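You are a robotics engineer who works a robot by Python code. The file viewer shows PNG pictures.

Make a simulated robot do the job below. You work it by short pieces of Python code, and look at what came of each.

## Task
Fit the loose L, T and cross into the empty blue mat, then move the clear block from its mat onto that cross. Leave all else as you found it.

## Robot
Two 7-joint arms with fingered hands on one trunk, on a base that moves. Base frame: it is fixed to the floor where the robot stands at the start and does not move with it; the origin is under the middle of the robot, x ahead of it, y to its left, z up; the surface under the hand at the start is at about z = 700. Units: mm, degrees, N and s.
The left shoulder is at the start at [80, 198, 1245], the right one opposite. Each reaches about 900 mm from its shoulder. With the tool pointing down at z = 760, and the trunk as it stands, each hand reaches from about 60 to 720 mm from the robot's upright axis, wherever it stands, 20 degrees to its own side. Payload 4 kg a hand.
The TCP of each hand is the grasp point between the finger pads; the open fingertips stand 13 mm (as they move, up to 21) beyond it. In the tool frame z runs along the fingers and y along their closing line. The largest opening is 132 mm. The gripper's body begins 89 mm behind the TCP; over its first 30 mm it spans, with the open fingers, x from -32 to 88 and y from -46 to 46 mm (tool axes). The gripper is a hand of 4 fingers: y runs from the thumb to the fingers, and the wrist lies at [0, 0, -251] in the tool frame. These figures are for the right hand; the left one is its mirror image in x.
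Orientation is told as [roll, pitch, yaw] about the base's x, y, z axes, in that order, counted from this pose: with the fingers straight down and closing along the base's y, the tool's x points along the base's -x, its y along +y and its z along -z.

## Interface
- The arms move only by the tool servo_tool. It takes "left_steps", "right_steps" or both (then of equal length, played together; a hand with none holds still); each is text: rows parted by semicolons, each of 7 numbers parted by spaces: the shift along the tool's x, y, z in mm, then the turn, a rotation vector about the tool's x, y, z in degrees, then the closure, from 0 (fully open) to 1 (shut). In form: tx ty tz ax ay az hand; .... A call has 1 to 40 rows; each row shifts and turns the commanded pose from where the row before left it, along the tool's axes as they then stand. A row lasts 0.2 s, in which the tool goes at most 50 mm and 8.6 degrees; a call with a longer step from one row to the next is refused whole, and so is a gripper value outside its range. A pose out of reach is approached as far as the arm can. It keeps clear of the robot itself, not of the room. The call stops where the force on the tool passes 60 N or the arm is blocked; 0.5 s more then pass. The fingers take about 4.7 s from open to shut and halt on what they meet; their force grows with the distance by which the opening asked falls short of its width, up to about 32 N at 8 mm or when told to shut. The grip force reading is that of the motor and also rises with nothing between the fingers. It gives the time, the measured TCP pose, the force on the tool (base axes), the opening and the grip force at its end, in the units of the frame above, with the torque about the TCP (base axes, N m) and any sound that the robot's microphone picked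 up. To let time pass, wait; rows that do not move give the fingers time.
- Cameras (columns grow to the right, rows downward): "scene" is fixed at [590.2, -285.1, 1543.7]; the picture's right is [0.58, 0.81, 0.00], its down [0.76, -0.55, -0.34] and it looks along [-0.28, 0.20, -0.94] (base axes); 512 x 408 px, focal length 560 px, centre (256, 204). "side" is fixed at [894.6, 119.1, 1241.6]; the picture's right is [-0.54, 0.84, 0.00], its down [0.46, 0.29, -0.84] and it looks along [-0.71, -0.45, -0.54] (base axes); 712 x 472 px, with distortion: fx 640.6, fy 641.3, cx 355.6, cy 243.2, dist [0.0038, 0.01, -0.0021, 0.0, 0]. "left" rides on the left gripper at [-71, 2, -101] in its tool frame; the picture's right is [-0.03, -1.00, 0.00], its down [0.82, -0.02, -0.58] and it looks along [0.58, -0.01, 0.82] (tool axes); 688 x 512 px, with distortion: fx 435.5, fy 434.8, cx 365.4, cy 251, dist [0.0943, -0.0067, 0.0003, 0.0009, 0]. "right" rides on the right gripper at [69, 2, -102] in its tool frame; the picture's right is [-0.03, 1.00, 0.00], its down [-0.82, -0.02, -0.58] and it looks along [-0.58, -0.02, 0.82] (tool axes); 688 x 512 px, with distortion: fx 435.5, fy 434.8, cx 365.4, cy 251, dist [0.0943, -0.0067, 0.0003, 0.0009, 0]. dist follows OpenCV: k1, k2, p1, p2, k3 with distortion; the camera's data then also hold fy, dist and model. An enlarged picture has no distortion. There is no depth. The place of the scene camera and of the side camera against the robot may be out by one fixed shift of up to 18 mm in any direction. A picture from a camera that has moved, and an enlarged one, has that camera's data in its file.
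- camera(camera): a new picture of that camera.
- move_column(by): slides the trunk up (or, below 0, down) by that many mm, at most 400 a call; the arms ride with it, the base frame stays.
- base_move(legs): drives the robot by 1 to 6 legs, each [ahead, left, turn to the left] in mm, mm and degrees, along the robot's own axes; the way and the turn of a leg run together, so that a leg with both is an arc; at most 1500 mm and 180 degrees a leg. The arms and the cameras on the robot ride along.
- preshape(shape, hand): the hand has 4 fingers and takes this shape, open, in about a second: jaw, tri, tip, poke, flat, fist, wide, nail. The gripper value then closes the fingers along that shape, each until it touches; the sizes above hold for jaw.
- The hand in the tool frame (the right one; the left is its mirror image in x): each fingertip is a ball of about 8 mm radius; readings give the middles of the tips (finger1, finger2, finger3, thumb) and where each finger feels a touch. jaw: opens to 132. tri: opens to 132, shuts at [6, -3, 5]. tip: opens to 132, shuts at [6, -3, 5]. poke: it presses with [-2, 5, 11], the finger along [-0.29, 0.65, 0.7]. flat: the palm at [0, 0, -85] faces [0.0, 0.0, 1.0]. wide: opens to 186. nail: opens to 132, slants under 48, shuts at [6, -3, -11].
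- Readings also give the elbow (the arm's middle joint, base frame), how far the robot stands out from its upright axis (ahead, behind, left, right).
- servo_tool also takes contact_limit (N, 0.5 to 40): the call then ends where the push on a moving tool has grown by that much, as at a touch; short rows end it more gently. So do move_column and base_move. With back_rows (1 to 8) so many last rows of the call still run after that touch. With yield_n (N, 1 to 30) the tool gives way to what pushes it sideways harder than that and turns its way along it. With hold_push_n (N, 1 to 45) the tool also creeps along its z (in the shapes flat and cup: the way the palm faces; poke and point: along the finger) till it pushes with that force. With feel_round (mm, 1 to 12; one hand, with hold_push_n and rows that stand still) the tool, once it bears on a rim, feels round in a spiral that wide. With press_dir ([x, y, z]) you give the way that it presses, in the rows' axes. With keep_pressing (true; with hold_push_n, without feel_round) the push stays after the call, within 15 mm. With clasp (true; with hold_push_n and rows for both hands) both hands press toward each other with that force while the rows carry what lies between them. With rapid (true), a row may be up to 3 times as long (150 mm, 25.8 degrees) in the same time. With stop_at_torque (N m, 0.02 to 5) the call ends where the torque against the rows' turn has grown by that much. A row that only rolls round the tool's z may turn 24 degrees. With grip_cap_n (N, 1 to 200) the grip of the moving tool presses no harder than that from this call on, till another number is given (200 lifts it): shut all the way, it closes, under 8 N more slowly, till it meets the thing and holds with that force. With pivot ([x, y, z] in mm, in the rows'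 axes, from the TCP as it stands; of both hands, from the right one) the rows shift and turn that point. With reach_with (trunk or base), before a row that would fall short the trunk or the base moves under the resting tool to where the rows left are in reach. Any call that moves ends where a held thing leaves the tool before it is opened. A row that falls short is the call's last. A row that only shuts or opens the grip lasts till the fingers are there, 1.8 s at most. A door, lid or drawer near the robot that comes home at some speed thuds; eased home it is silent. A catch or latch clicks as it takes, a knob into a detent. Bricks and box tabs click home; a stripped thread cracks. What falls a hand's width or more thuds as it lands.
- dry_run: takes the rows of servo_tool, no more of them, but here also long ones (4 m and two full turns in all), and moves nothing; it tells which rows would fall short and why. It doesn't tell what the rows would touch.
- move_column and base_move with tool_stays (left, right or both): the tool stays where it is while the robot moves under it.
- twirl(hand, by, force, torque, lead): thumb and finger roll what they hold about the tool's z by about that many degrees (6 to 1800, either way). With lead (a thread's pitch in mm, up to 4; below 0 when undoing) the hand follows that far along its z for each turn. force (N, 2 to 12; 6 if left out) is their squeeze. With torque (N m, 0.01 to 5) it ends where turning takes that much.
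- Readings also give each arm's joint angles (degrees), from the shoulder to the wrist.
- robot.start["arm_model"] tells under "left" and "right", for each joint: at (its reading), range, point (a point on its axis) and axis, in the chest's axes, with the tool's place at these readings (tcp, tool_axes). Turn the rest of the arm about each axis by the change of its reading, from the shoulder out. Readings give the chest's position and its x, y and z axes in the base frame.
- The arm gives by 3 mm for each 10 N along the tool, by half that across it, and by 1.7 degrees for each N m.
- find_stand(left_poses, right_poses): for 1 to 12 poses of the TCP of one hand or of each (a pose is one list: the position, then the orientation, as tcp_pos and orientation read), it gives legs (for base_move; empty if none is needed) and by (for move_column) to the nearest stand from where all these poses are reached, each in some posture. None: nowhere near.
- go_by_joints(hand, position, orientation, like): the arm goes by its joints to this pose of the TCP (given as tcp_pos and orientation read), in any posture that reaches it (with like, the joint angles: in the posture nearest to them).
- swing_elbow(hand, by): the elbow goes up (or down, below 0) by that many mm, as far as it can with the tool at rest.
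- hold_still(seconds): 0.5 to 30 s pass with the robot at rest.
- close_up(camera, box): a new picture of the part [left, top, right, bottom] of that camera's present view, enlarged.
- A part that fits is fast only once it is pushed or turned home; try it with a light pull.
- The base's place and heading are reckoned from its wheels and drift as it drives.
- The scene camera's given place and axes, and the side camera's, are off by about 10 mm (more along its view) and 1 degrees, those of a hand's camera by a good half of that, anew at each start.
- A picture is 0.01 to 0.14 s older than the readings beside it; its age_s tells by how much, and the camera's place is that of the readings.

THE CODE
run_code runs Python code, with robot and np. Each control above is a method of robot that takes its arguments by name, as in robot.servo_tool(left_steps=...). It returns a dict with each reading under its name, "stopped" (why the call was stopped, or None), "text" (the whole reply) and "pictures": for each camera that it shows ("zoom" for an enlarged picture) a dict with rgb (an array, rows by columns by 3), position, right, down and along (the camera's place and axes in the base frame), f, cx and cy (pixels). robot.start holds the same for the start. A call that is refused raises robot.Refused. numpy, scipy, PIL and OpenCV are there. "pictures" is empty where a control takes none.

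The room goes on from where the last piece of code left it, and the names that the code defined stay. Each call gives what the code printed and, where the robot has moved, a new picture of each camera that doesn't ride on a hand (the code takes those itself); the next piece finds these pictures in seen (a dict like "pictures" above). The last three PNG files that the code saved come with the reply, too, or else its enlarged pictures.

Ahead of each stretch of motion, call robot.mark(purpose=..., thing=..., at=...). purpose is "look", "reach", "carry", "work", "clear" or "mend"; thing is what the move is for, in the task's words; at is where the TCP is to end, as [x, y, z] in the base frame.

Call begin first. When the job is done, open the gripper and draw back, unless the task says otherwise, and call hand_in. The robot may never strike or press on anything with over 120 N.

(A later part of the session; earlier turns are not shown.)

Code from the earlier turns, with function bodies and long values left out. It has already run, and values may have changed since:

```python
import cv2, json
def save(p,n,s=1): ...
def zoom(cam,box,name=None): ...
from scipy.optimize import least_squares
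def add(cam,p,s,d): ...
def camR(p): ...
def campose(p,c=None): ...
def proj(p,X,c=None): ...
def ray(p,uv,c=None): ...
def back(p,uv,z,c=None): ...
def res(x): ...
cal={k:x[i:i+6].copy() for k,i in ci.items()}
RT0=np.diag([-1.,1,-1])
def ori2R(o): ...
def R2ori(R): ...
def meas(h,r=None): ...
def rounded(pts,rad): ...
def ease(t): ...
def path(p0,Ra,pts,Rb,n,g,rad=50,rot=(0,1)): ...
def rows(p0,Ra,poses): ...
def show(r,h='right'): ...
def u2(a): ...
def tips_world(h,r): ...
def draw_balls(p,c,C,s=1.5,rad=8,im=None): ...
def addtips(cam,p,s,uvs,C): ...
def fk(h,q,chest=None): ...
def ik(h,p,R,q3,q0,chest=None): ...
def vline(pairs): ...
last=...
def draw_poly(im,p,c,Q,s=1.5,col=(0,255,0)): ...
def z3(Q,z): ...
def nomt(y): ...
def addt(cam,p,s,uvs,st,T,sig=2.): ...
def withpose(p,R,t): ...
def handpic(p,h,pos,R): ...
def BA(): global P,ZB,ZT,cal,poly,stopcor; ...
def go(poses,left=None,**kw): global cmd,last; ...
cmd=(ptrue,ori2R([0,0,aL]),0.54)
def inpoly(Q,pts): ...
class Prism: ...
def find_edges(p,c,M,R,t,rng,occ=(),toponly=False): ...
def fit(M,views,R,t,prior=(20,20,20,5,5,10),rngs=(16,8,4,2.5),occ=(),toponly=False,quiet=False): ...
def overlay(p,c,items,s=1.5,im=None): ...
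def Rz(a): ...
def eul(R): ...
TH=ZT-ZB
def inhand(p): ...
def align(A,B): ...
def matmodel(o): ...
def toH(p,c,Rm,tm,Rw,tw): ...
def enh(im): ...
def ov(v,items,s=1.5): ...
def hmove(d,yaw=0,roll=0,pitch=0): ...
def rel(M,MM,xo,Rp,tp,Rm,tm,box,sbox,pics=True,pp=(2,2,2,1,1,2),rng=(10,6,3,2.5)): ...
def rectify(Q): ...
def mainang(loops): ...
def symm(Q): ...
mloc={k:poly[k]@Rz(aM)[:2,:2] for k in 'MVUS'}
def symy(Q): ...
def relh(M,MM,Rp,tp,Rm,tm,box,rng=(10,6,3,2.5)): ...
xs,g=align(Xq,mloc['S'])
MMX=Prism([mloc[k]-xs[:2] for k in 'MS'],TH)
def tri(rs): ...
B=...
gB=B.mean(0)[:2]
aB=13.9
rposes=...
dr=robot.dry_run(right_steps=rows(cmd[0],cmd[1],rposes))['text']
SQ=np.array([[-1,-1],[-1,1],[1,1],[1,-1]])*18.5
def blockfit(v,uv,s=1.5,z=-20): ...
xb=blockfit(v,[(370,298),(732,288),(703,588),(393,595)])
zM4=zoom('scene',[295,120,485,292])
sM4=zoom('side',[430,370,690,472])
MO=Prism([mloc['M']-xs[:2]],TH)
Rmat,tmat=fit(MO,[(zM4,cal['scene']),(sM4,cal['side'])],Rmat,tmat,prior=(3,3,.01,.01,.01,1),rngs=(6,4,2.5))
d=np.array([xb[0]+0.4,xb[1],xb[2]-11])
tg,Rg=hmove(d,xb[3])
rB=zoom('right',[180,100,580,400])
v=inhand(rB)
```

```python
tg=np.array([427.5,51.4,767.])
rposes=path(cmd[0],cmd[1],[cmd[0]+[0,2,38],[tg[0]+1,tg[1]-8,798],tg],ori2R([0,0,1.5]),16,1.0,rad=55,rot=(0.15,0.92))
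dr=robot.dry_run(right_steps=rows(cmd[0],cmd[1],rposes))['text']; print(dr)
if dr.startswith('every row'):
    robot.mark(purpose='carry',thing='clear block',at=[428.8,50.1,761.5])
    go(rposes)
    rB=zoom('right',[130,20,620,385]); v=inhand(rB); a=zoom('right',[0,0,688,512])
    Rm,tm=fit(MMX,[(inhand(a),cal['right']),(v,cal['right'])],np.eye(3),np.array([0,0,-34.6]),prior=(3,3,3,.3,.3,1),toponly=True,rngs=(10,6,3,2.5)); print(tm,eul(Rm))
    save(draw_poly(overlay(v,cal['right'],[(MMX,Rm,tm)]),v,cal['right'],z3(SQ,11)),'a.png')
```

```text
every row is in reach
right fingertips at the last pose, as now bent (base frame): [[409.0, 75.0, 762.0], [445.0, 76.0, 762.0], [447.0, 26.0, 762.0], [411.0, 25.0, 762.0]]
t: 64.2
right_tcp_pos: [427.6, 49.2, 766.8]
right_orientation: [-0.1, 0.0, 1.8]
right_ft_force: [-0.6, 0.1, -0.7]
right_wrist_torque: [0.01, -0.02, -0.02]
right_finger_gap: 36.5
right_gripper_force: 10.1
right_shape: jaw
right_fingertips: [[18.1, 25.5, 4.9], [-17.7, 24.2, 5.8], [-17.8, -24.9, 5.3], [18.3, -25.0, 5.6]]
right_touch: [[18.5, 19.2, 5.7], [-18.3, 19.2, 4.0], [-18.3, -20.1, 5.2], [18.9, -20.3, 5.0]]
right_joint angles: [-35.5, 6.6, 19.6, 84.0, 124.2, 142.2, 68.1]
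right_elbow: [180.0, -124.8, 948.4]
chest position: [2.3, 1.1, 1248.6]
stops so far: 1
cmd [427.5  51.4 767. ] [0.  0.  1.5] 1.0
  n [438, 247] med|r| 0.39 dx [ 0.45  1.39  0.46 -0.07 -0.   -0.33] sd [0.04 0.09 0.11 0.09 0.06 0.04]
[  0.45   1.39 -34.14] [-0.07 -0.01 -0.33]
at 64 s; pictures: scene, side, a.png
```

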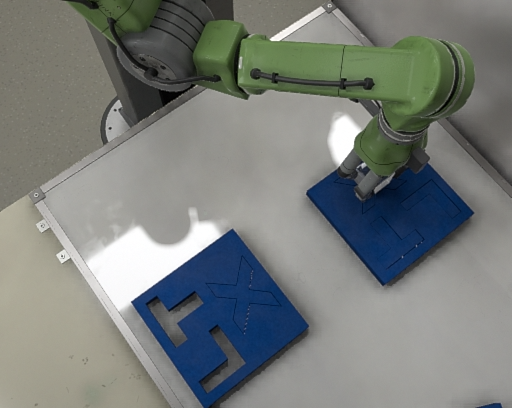

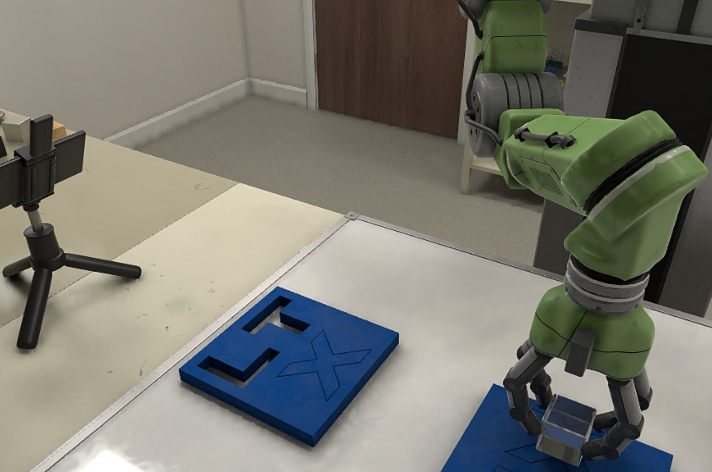

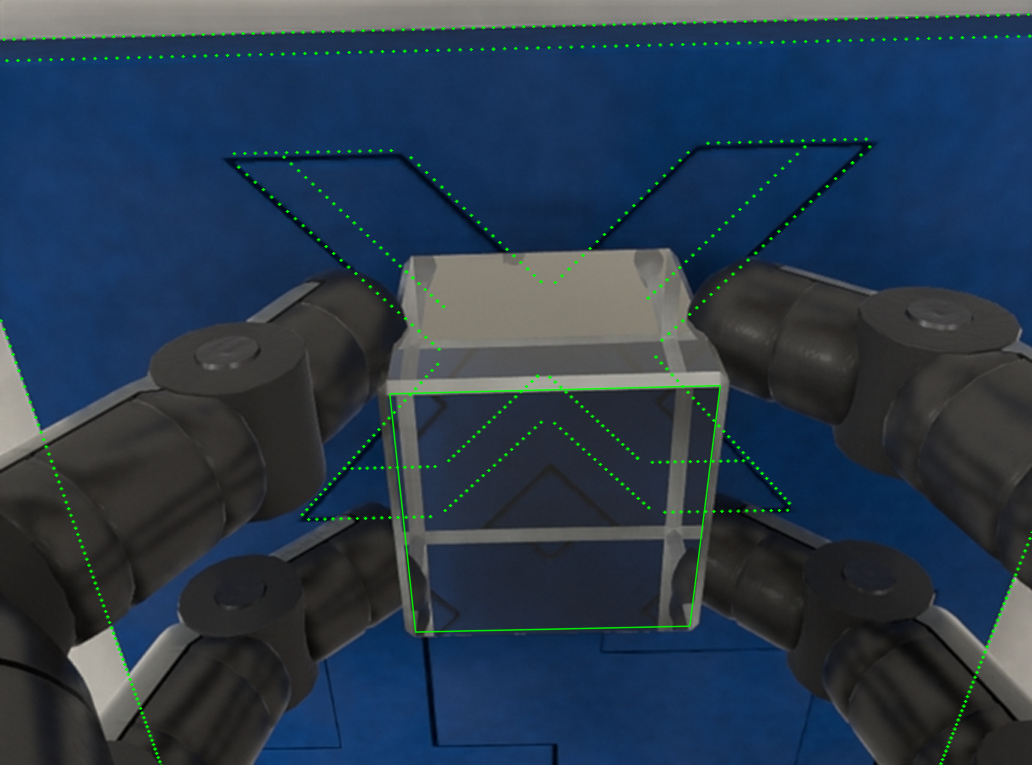

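```python
t1,Rg=hmove([1.0,1.6,-3.0]); tg,_=hmove([1.0,1.6,-6.3])
go(path(cmd[0],cmd[1],[t1],Rg,2,1.0)+[(t1+(tg-t1)*k/4,Rg,1.0) for k in range(1,5)],contact_limit=2.5)
rB=zoom('right',[130,20,620,385]); v=inhand(rB); a=zoom('right',[0,0,688,512])
Rm,tm=fit(MMX,[(inhand(a),cal['right']),(v,cal['right'])],np.eye(3),np.array([0,0,-29]),prior=(3,3,3,.3,.3,1),toponly=True,rngs=(10,6,3,2.5)); print(tm,eul(Rm))
save(enh(zoom('side',[490,380,630,472])['rgb']),'a.png',1.5)
```

```text
t: 65.9
right_tcp_pos: [429.8, 51.5, 761.6]
right_orientation: [-0.1, 0.1, 1.8]
right_ft_force: [-0.6, 1.5, 0.4]
right_wrist_torque: [-0.01, 0.0, -0.01]
right_finger_gap: 36.3
right_gripper_force: 9.8
right_shape: jaw
right_fingertips: [[18.1, 25.5, 4.9], [-17.7, 24.2, 5.8], [-17.8, -24.9, 5.3], [19.4, -25.7, 5.3]]
right_touch: [[18.1, 19.9, 4.3], [-17.9, 19.3, 4.5], [-17.6, -20.1, 4.6], [19.2, -20.7, 5.3]]
right_joint angles: [-35.6, 7.3, 18.5, 83.5, 125.5, 140.5, 69.4]
right_elbow: [182.9, -125.7, 946.9]
chest position: [2.2, 1.1, 1248.7]
stops so far: 1
cmd [428.46  53.03 760.7 ] [0.  0.  1.5] 1.0
  n [438, 236] med|r| 0.32 dx [-0.84 -0.22 -0.38 -0.07 -0.02 -0.35] sd [0.04 0.08 0.11 0.08 0.06 0.04]
[ -0.84  -0.22 -29.38] [-0.07 -0.02 -0.35]
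at 66 s; pictures: scene, side, a.png
```

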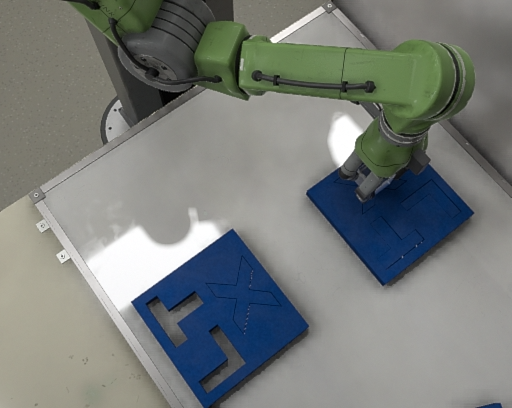

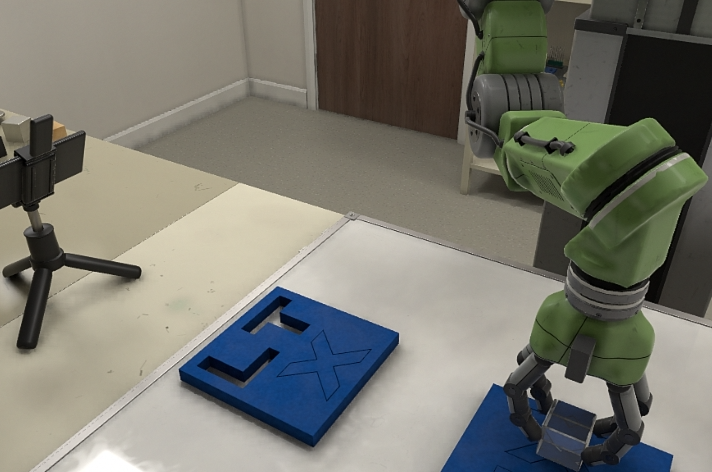

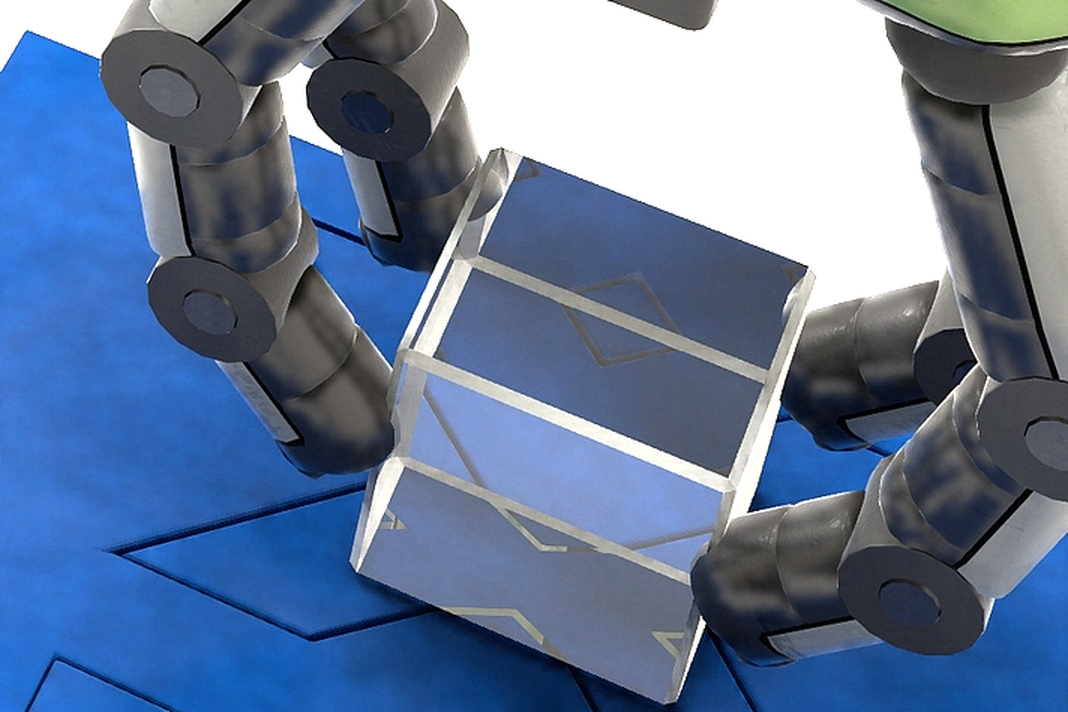

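```python
tg=np.array([450,-75,875.])
rposes=[(cmd[0],cmd[1],0.57)]+path(cmd[0],cmd[1],[cmd[0]+[0,0,90],tg],cmd[1],12,lambda t:0.57*(1-t),rad=45)
dr=robot.dry_run(right_steps=rows(cmd[0],cmd[1],rposes))['text']; print(dr)
if dr.startswith('every row'):
    robot.mark(purpose='clear',thing='clear block',at=[float(v) for v in tg])
    go(rposes)
    Lf=robot.camera(camera='left')['pictures']['left']; save(Lf,'a.png',1.3)
    save(enh(zoom('left',[315,260,505,410])['rgb']),'b.png',1.5); save(zoom('side',[430,350,690,472]),'c.png',1.5)
```

```text
every row is in reach
right fingertips at the last pose, as now bent (base frame): [[432.0, -52.0, 870.0], [468.0, -50.0, 870.0], [470.0, -100.0, 870.0], [434.0, -101.0, 870.0]]
t: 70.1
right_tcp_pos: [451.0, -77.0, 876.5]
right_orientation: [-0.1, 0.0, 1.8]
right_ft_force: [0.1, 0.3, -0.2]
right_wrist_torque: [-0.05, 0.0, 0.0]
right_finger_gap: 132.0
right_gripper_force: 0.1
right_shape: jaw
right_fingertips: [[17.9, 74.0, 4.9], [-18.4, 74.2, 6.1], [-18.0, -73.7, 5.0], [18.8, -73.7, 4.7]]
right_joint angles: [-18.2, -18.3, 70.4, 66.3, 104.6, 165.0, 31.0]
right_elbow: [177.2, -167.4, 1013.7]
chest position: [2.3, 0.7, 1248.6]
stops so far: 1
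cmd [450. -75. 875.] [0.  0.  1.5] 0.0
at 70 s; pictures: scene, side, a.png, b.png, c.png
```

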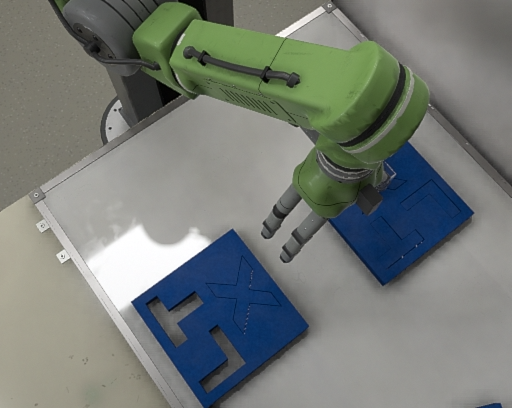

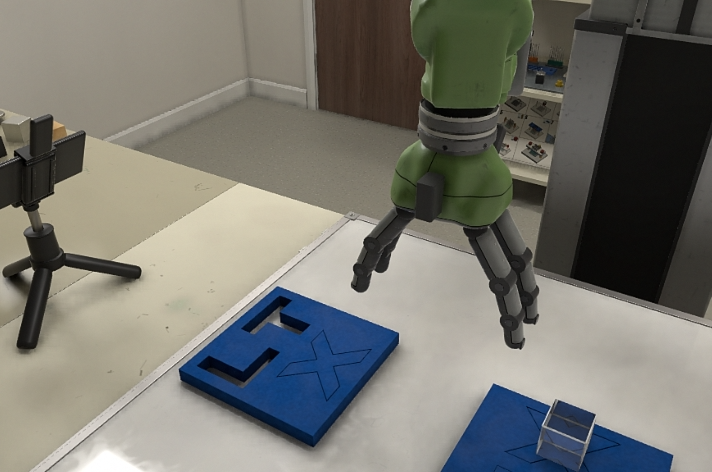

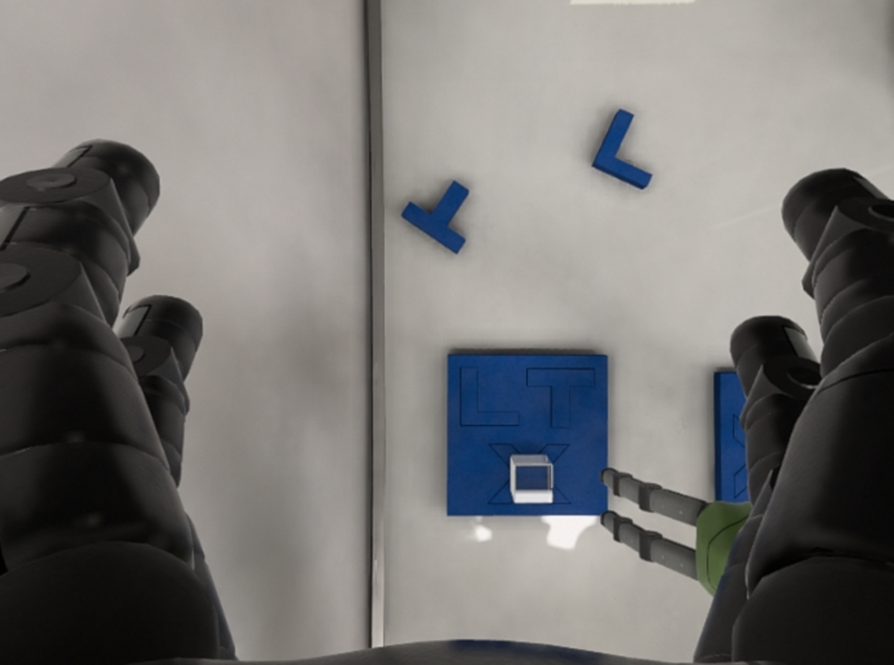

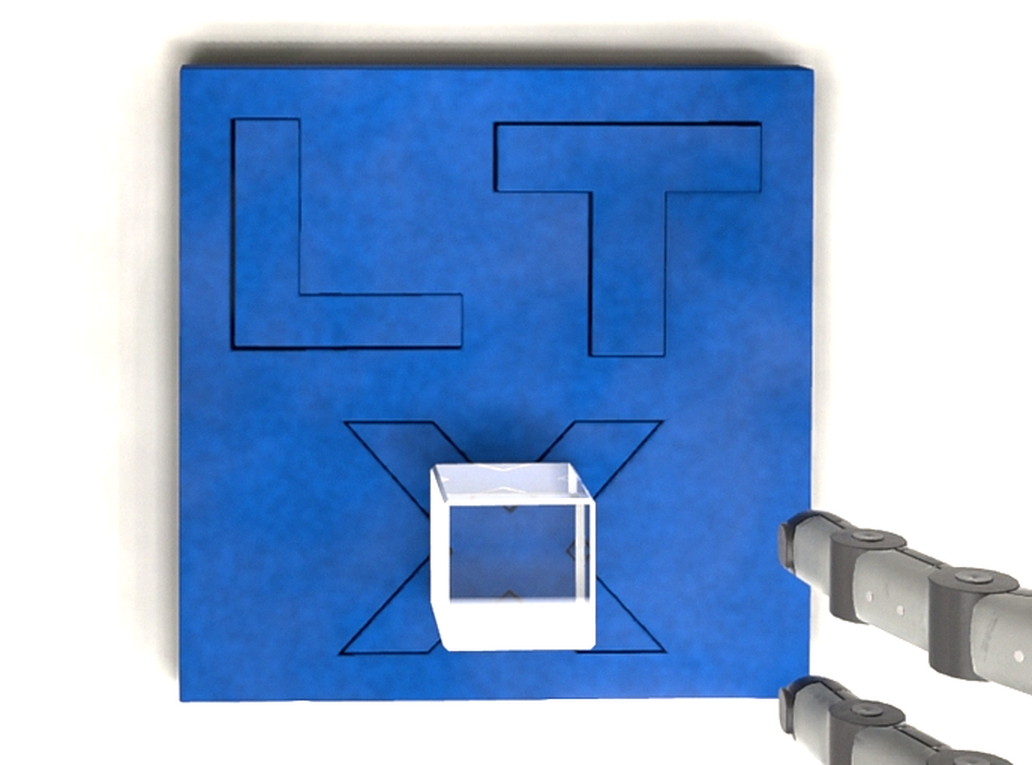

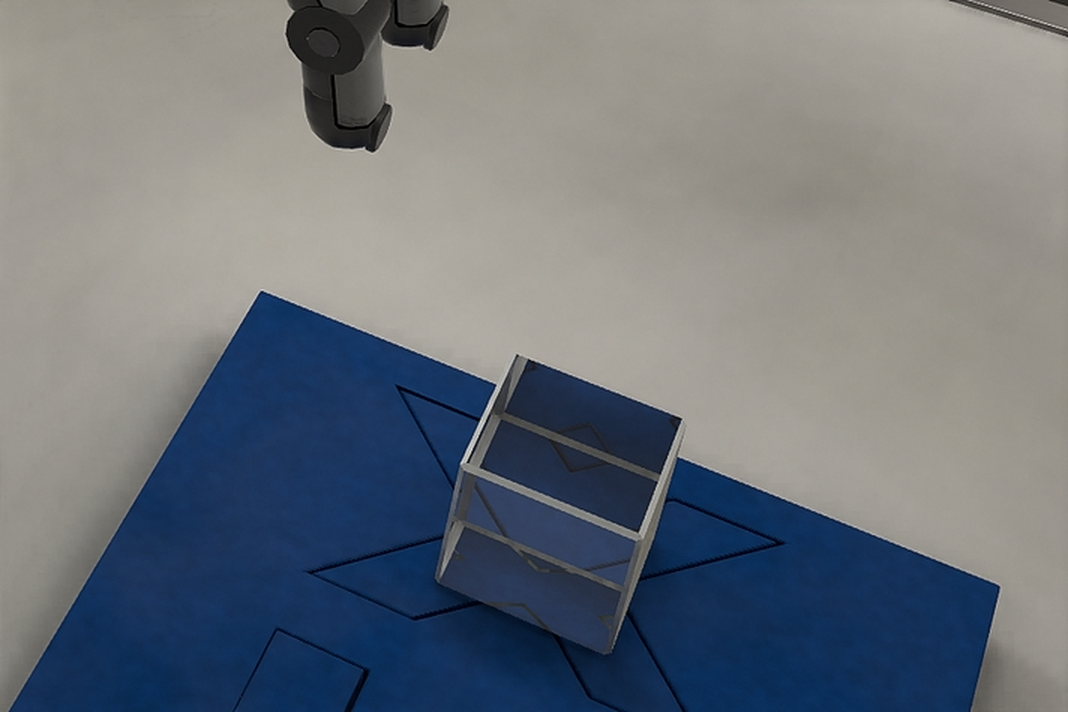

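Request:
hand_in()

```text
Handed in.
```

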